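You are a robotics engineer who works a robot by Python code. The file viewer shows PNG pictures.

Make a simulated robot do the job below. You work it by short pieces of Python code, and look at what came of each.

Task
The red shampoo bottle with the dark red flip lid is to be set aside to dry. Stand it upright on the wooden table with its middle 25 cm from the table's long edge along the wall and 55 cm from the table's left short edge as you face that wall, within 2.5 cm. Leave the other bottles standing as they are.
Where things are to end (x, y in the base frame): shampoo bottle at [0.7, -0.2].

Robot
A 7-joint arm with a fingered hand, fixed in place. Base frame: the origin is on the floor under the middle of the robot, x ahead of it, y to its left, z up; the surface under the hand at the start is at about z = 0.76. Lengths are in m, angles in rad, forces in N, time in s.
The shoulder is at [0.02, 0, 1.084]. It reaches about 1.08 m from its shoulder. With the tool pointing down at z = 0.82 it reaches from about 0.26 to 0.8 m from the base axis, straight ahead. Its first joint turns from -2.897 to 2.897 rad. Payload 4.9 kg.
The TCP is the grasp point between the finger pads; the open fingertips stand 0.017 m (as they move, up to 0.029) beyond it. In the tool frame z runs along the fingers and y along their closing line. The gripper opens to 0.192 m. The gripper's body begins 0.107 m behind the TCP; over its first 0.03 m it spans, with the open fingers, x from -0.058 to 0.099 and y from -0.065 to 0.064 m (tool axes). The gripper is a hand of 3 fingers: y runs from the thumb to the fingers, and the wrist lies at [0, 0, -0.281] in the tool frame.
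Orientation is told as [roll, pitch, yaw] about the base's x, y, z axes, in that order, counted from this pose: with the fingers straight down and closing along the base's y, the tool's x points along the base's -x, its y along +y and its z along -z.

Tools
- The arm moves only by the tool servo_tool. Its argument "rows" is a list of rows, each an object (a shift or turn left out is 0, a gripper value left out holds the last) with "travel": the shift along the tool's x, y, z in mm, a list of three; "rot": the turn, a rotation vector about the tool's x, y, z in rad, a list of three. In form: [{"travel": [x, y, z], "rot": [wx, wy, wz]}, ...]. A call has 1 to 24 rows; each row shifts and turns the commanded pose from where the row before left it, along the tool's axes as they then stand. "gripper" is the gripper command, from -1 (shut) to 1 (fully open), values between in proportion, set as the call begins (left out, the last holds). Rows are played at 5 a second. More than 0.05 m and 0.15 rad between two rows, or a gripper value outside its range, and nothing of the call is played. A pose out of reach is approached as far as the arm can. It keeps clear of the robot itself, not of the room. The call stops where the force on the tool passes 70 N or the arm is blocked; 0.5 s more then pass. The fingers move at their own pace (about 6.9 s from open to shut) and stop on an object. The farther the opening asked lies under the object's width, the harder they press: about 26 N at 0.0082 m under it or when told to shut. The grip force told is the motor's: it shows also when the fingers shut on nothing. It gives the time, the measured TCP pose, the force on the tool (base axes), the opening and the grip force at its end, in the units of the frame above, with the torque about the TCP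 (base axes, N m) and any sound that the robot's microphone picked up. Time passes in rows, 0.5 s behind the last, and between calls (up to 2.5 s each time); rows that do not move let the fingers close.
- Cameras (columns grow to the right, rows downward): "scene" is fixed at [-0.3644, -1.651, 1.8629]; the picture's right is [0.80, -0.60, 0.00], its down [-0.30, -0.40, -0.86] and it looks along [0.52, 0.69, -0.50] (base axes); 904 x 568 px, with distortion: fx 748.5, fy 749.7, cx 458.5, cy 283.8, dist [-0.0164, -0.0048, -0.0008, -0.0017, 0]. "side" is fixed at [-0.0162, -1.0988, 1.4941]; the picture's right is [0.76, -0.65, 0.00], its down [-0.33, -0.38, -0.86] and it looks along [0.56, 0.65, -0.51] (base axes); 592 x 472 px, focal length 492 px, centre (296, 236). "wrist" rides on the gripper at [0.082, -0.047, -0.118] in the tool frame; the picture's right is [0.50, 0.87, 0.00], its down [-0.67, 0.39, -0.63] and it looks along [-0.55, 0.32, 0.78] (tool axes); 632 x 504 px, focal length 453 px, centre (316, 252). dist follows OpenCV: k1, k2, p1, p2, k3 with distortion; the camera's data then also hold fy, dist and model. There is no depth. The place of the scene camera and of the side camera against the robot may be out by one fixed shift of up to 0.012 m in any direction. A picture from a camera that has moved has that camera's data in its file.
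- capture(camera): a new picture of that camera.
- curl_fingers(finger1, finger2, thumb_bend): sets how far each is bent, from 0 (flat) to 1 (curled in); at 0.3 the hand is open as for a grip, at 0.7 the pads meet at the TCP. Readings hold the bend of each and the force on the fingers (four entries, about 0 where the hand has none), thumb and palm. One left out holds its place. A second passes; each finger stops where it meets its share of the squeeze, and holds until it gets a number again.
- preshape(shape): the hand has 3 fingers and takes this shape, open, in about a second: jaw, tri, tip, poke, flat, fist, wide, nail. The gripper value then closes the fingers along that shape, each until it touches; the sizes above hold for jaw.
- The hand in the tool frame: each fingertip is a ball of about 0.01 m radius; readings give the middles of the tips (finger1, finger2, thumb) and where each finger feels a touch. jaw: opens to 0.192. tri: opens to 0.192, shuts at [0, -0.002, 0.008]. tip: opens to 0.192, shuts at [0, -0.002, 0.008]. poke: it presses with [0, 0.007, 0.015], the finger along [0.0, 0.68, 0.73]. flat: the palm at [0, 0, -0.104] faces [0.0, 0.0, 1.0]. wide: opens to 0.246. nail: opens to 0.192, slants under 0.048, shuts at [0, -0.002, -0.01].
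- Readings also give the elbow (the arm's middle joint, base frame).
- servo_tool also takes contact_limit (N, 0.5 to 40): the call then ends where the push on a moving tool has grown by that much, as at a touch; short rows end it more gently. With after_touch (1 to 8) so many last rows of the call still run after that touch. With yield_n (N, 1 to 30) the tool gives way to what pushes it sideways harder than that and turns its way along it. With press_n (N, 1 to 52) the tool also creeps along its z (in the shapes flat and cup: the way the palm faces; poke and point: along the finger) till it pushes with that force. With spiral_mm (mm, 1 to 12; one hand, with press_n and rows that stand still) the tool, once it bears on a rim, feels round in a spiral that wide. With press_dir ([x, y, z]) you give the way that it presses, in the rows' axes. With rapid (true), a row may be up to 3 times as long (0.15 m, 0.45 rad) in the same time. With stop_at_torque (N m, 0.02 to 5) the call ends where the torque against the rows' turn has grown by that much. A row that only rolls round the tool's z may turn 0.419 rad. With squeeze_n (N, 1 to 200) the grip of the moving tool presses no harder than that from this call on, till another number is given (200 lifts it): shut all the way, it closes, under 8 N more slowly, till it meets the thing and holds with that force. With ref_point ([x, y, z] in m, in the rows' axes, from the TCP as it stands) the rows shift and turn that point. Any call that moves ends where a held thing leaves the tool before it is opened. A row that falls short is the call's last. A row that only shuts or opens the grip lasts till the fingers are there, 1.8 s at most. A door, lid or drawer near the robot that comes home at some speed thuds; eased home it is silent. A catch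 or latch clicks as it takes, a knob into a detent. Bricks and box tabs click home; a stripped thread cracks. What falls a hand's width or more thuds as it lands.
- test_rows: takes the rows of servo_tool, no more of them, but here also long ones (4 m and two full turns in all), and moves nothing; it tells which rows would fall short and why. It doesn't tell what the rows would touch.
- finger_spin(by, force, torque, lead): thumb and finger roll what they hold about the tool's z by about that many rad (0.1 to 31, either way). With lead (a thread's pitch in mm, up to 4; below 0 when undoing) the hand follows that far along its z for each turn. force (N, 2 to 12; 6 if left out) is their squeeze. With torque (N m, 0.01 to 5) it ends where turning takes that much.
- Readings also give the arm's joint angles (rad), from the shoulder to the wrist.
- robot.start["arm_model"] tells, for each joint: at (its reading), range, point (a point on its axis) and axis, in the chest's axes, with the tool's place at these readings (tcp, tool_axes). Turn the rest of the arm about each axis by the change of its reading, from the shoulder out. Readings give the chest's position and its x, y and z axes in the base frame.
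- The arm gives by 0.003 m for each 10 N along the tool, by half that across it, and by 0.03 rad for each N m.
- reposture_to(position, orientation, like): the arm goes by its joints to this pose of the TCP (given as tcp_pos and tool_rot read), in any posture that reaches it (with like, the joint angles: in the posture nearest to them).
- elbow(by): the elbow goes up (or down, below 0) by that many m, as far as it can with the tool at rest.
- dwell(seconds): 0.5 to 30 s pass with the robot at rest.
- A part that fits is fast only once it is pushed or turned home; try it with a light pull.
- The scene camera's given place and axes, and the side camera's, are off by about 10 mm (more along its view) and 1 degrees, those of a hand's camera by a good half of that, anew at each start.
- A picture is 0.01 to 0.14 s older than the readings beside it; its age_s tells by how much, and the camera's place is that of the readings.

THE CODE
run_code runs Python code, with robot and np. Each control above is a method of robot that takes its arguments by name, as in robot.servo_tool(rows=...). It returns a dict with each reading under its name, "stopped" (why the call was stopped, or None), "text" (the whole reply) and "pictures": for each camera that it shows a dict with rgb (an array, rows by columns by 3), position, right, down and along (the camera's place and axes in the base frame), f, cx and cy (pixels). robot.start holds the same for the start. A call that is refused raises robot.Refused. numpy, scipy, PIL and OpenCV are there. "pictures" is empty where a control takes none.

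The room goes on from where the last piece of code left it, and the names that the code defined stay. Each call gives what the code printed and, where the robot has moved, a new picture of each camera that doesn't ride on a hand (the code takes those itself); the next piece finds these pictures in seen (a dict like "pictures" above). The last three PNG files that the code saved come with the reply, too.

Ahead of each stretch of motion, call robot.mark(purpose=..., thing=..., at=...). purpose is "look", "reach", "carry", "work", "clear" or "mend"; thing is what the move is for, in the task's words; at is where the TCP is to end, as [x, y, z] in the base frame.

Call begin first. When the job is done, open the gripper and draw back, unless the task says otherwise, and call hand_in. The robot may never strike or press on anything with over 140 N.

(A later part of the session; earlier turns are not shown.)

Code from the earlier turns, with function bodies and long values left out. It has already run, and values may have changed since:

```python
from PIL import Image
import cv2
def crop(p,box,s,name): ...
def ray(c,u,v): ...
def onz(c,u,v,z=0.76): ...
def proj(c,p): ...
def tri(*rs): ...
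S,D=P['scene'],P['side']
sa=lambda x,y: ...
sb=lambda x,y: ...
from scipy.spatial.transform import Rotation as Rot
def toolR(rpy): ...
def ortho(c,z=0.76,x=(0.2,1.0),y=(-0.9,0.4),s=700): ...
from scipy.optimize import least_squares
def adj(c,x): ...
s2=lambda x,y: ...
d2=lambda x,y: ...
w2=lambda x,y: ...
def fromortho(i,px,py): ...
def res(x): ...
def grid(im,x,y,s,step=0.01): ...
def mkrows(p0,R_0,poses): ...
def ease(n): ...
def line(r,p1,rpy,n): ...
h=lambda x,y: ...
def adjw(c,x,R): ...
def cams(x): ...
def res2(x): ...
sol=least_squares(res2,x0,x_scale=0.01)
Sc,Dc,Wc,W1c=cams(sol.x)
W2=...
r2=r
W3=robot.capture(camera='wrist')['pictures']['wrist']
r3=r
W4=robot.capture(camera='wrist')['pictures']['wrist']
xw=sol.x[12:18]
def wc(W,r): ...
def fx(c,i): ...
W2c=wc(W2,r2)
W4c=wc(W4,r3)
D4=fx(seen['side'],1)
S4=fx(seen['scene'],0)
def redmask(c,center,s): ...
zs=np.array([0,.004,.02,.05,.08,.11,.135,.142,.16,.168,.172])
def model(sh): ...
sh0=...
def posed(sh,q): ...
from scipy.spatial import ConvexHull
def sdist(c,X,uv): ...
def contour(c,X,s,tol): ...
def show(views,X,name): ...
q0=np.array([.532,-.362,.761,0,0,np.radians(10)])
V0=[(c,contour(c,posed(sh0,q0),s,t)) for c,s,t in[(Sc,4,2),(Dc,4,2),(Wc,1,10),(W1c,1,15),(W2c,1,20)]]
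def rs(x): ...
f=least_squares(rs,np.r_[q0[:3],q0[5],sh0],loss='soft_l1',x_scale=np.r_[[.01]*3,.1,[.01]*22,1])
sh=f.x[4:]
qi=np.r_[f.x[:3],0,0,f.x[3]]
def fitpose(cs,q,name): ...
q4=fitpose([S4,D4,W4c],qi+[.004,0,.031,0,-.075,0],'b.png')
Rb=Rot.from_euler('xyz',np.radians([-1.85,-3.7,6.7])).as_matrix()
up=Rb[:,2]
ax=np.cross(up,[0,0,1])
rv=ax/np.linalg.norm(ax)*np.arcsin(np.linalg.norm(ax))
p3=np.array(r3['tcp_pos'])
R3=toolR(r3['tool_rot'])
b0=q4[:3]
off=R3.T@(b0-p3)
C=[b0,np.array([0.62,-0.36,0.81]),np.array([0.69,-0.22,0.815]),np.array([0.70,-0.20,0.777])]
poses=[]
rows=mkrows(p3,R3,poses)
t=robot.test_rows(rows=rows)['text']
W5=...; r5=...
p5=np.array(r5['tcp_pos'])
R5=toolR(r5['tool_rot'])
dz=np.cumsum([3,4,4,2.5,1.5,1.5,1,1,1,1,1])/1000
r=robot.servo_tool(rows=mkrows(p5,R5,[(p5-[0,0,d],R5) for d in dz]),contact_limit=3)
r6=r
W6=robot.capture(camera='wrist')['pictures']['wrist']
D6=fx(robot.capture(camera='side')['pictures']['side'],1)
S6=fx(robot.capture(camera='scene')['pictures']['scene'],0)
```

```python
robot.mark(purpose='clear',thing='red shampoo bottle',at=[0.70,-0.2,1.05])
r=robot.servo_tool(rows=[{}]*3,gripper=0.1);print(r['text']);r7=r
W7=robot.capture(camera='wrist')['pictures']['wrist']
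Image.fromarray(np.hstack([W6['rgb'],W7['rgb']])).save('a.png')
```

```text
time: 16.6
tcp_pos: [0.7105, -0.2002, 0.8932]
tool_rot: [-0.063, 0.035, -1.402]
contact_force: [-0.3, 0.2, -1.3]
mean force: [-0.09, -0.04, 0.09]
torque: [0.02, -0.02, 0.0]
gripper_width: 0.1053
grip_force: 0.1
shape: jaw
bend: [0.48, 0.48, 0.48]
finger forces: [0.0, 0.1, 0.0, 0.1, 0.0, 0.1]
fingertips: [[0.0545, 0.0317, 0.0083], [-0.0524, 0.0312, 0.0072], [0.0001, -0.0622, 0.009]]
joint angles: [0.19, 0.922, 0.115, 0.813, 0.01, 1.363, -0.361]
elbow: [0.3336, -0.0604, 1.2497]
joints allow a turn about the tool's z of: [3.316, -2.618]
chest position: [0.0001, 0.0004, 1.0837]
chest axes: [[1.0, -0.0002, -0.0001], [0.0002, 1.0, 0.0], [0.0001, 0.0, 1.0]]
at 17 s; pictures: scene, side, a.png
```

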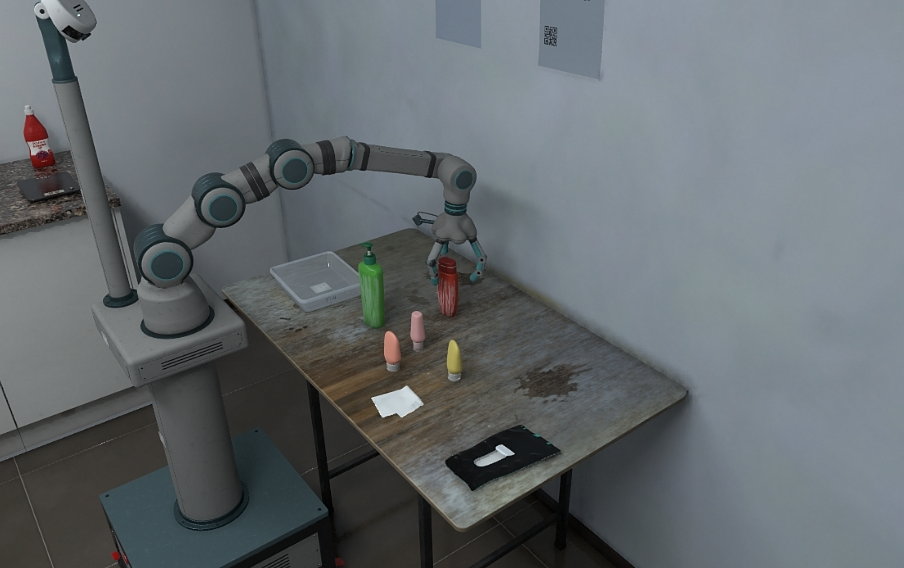

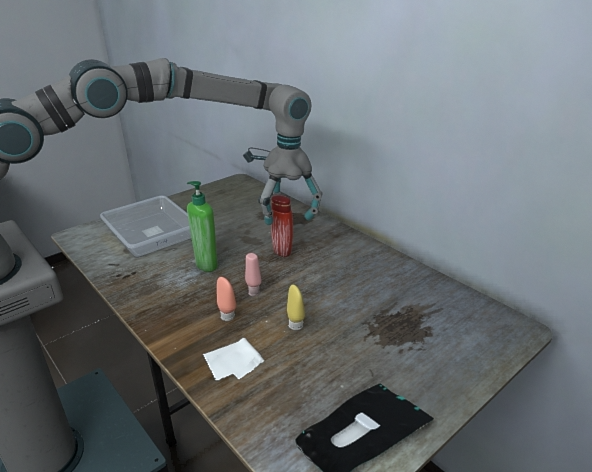

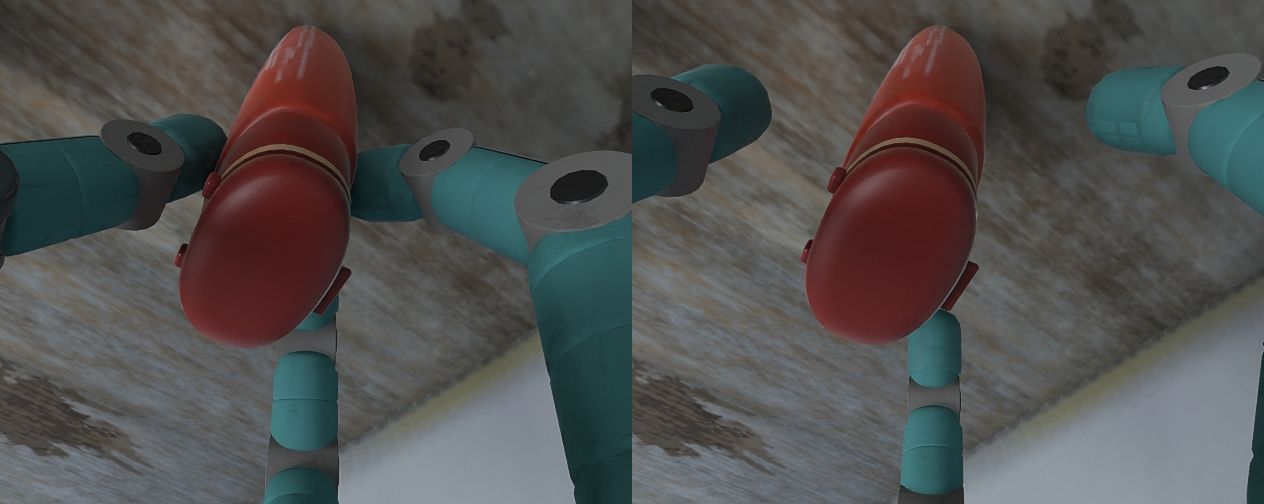

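```python
rows=line(r7,[0.70,-0.2,1.05],r7['tool_rot'],11)
t=robot.test_rows(rows=rows)['text'];print(t)
if t.startswith('every row'):
    r=robot.servo_tool(rows=rows,gripper=1);print(r['text']);r8=r
    W8=robot.capture(camera='wrist')['pictures']['wrist'];W8c=wc(W8,r8)
    D8=fx(robot.capture(camera='side')['pictures']['side'],1);S8=fx(robot.capture(camera='scene')['pictures']['scene'],0)
    Image.fromarray(np.hstack([cv2.resize(c['rgb'][170:350,170:330],None,fx=4,fy=4,interpolation=cv2.INTER_CUBIC) for c in (D,D8)])).save('a.png')
    Image.fromarray(np.hstack([grid(ortho(c,0.931,(.645,.755),(-.255,-.145),4000),(.645,.755),(-.255,-.145),4000) for c in (S8,D8,W8c)])).save('c.png')
    q8=fitpose([S8,D8,wc(W7,r7)],np.r_[.7,-.2,.762,0,0,0.12],'b.png')
    print('from wall edge',sol.x[20]-q8[0],'from left edge',sol.x[22]-q8[1])
```

```text
every row is in reach
fingertips at the last pose, as now bent (base frame): [[0.721, -0.14, 1.042], [0.739, -0.246, 1.039], [0.638, -0.21, 1.046]]
time: 19.2
tcp_pos: [0.6991, -0.2006, 1.0499]
tool_rot: [-0.063, 0.035, -1.402]
contact_force: [0.4, 1.3, -0.4]
torque: [-0.02, 0.0, 0.0]
gripper_width: 0.1916
grip_force: 0.1
shape: jaw
bend: [0.3, 0.3, 0.3]
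finger forces: [0.0, 0.0, 0.0, 0.0, 0.0, 0.0]
fingertips: [[0.0917, 0.0535, 0.0078], [-0.092, 0.0529, 0.0082], [0.0003, -0.1068, 0.0074]]
joint angles: [0.192, 0.888, -0.016, 0.679, 0.01, 1.66, -0.36]
elbow: [0.3185, -0.059, 1.285]
joints allow a turn about the tool's z of: [3.316, -2.618]
chest position: [0.0001, 0.0004, 1.0837]
chest axes: [[1.0, -0.0002, -0.0001], [0.0002, 1.0, 0.0], [0.0001, 0.0, 1.0]]
base [ 0.697  -0.1994  0.762 ] rpy deg [-0.4327  0.0226 10.0279]
from wall edge 0.2491505263630608 from left edge 0.5416486772621478
at 19 s; pictures: scene, side, a.png, c.png, b.png
```

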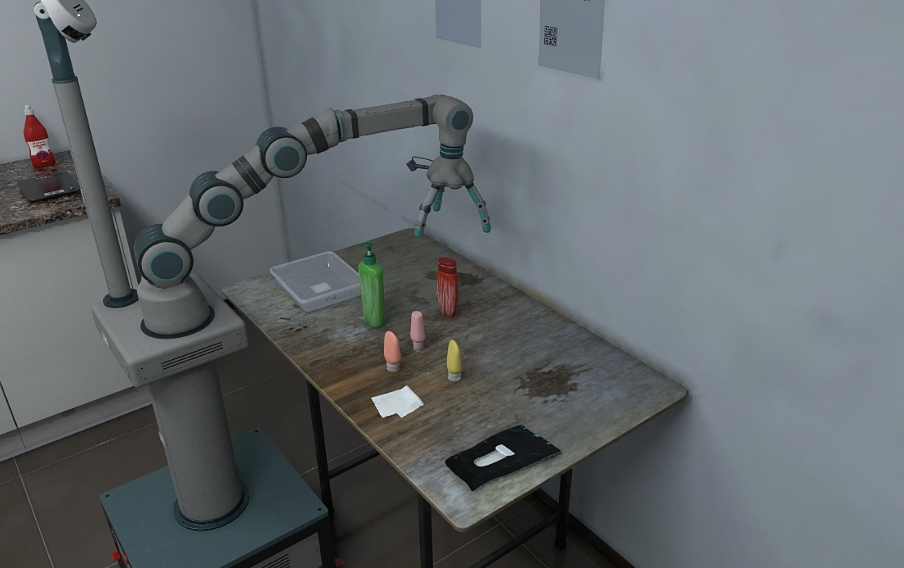

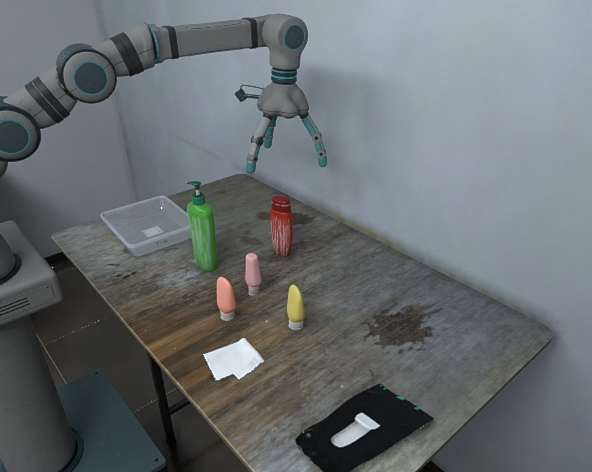

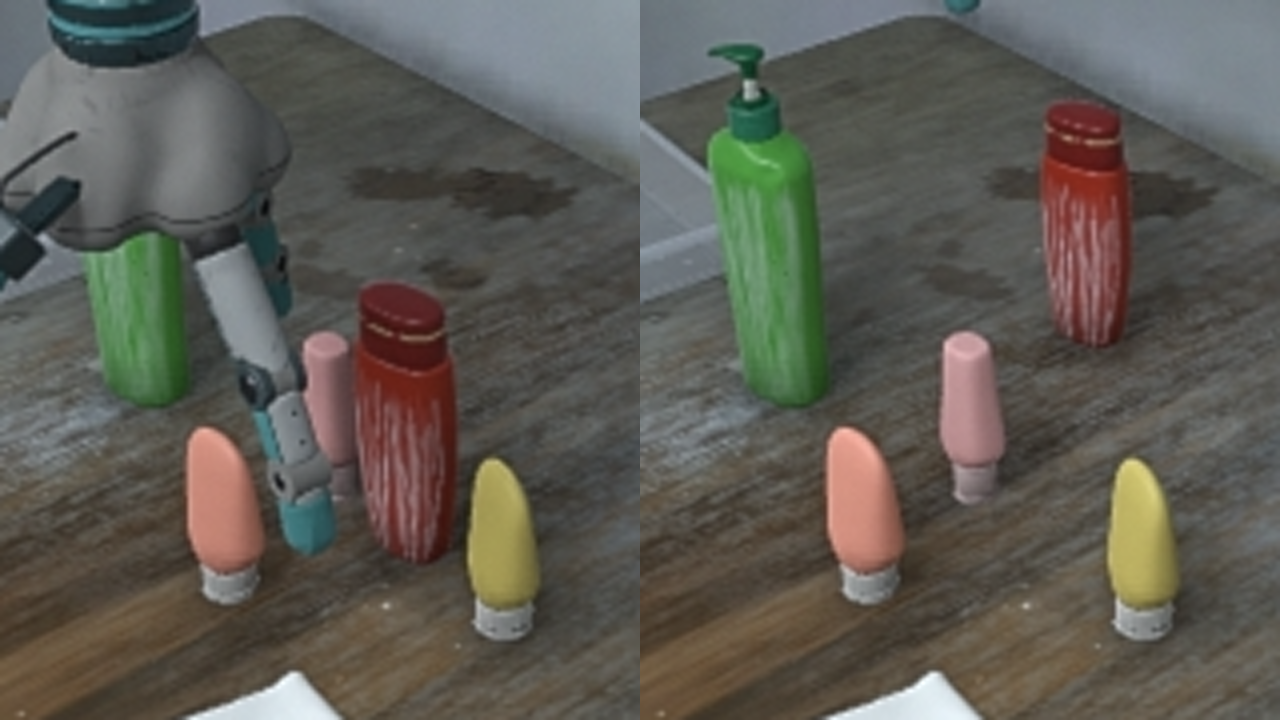

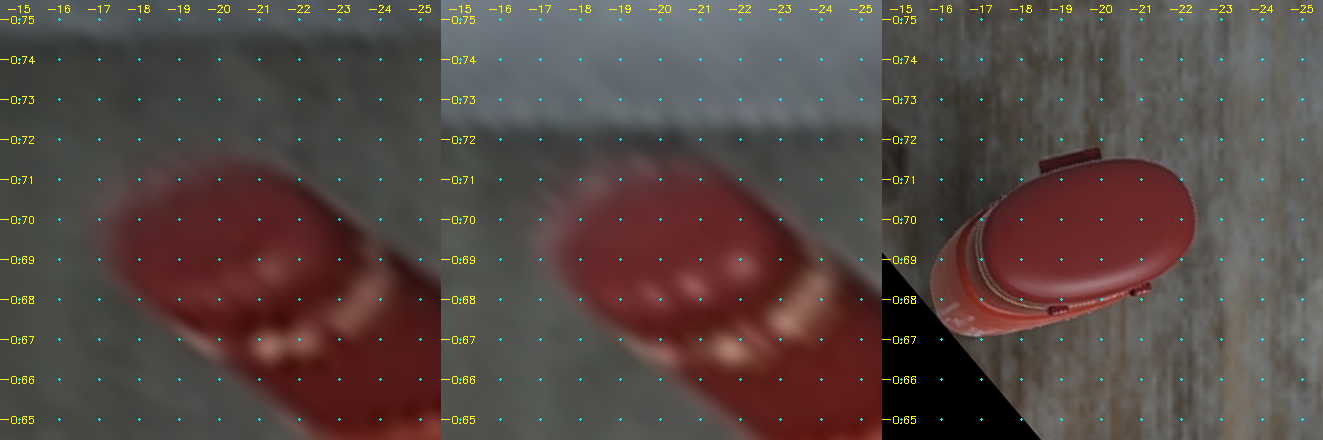

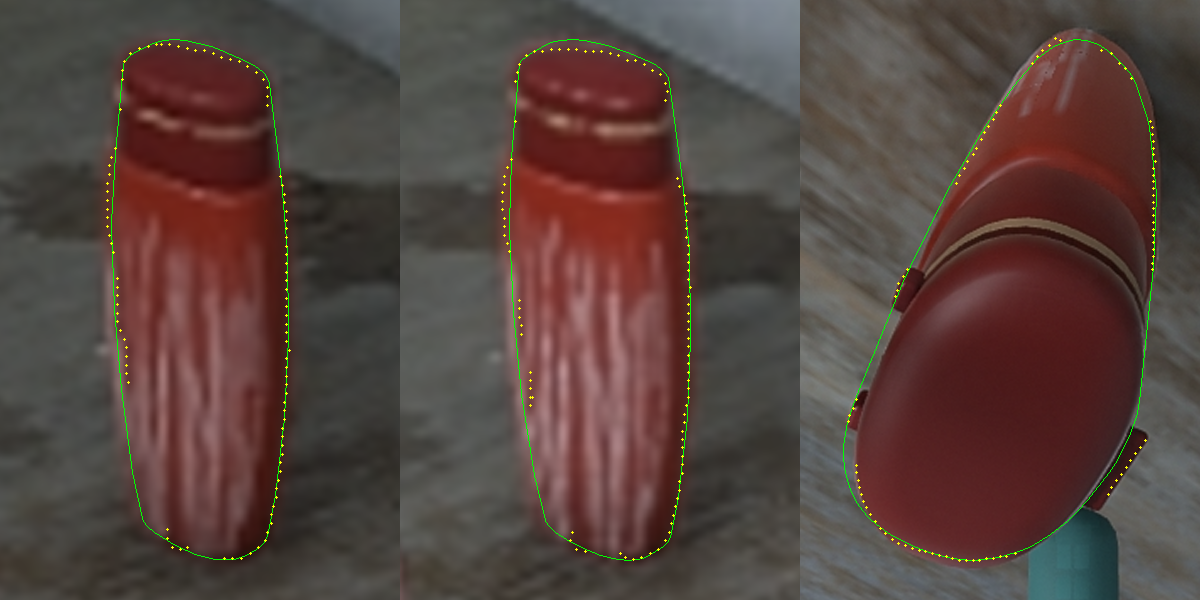

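Request:
hand_in()

```text
Handed in.
```

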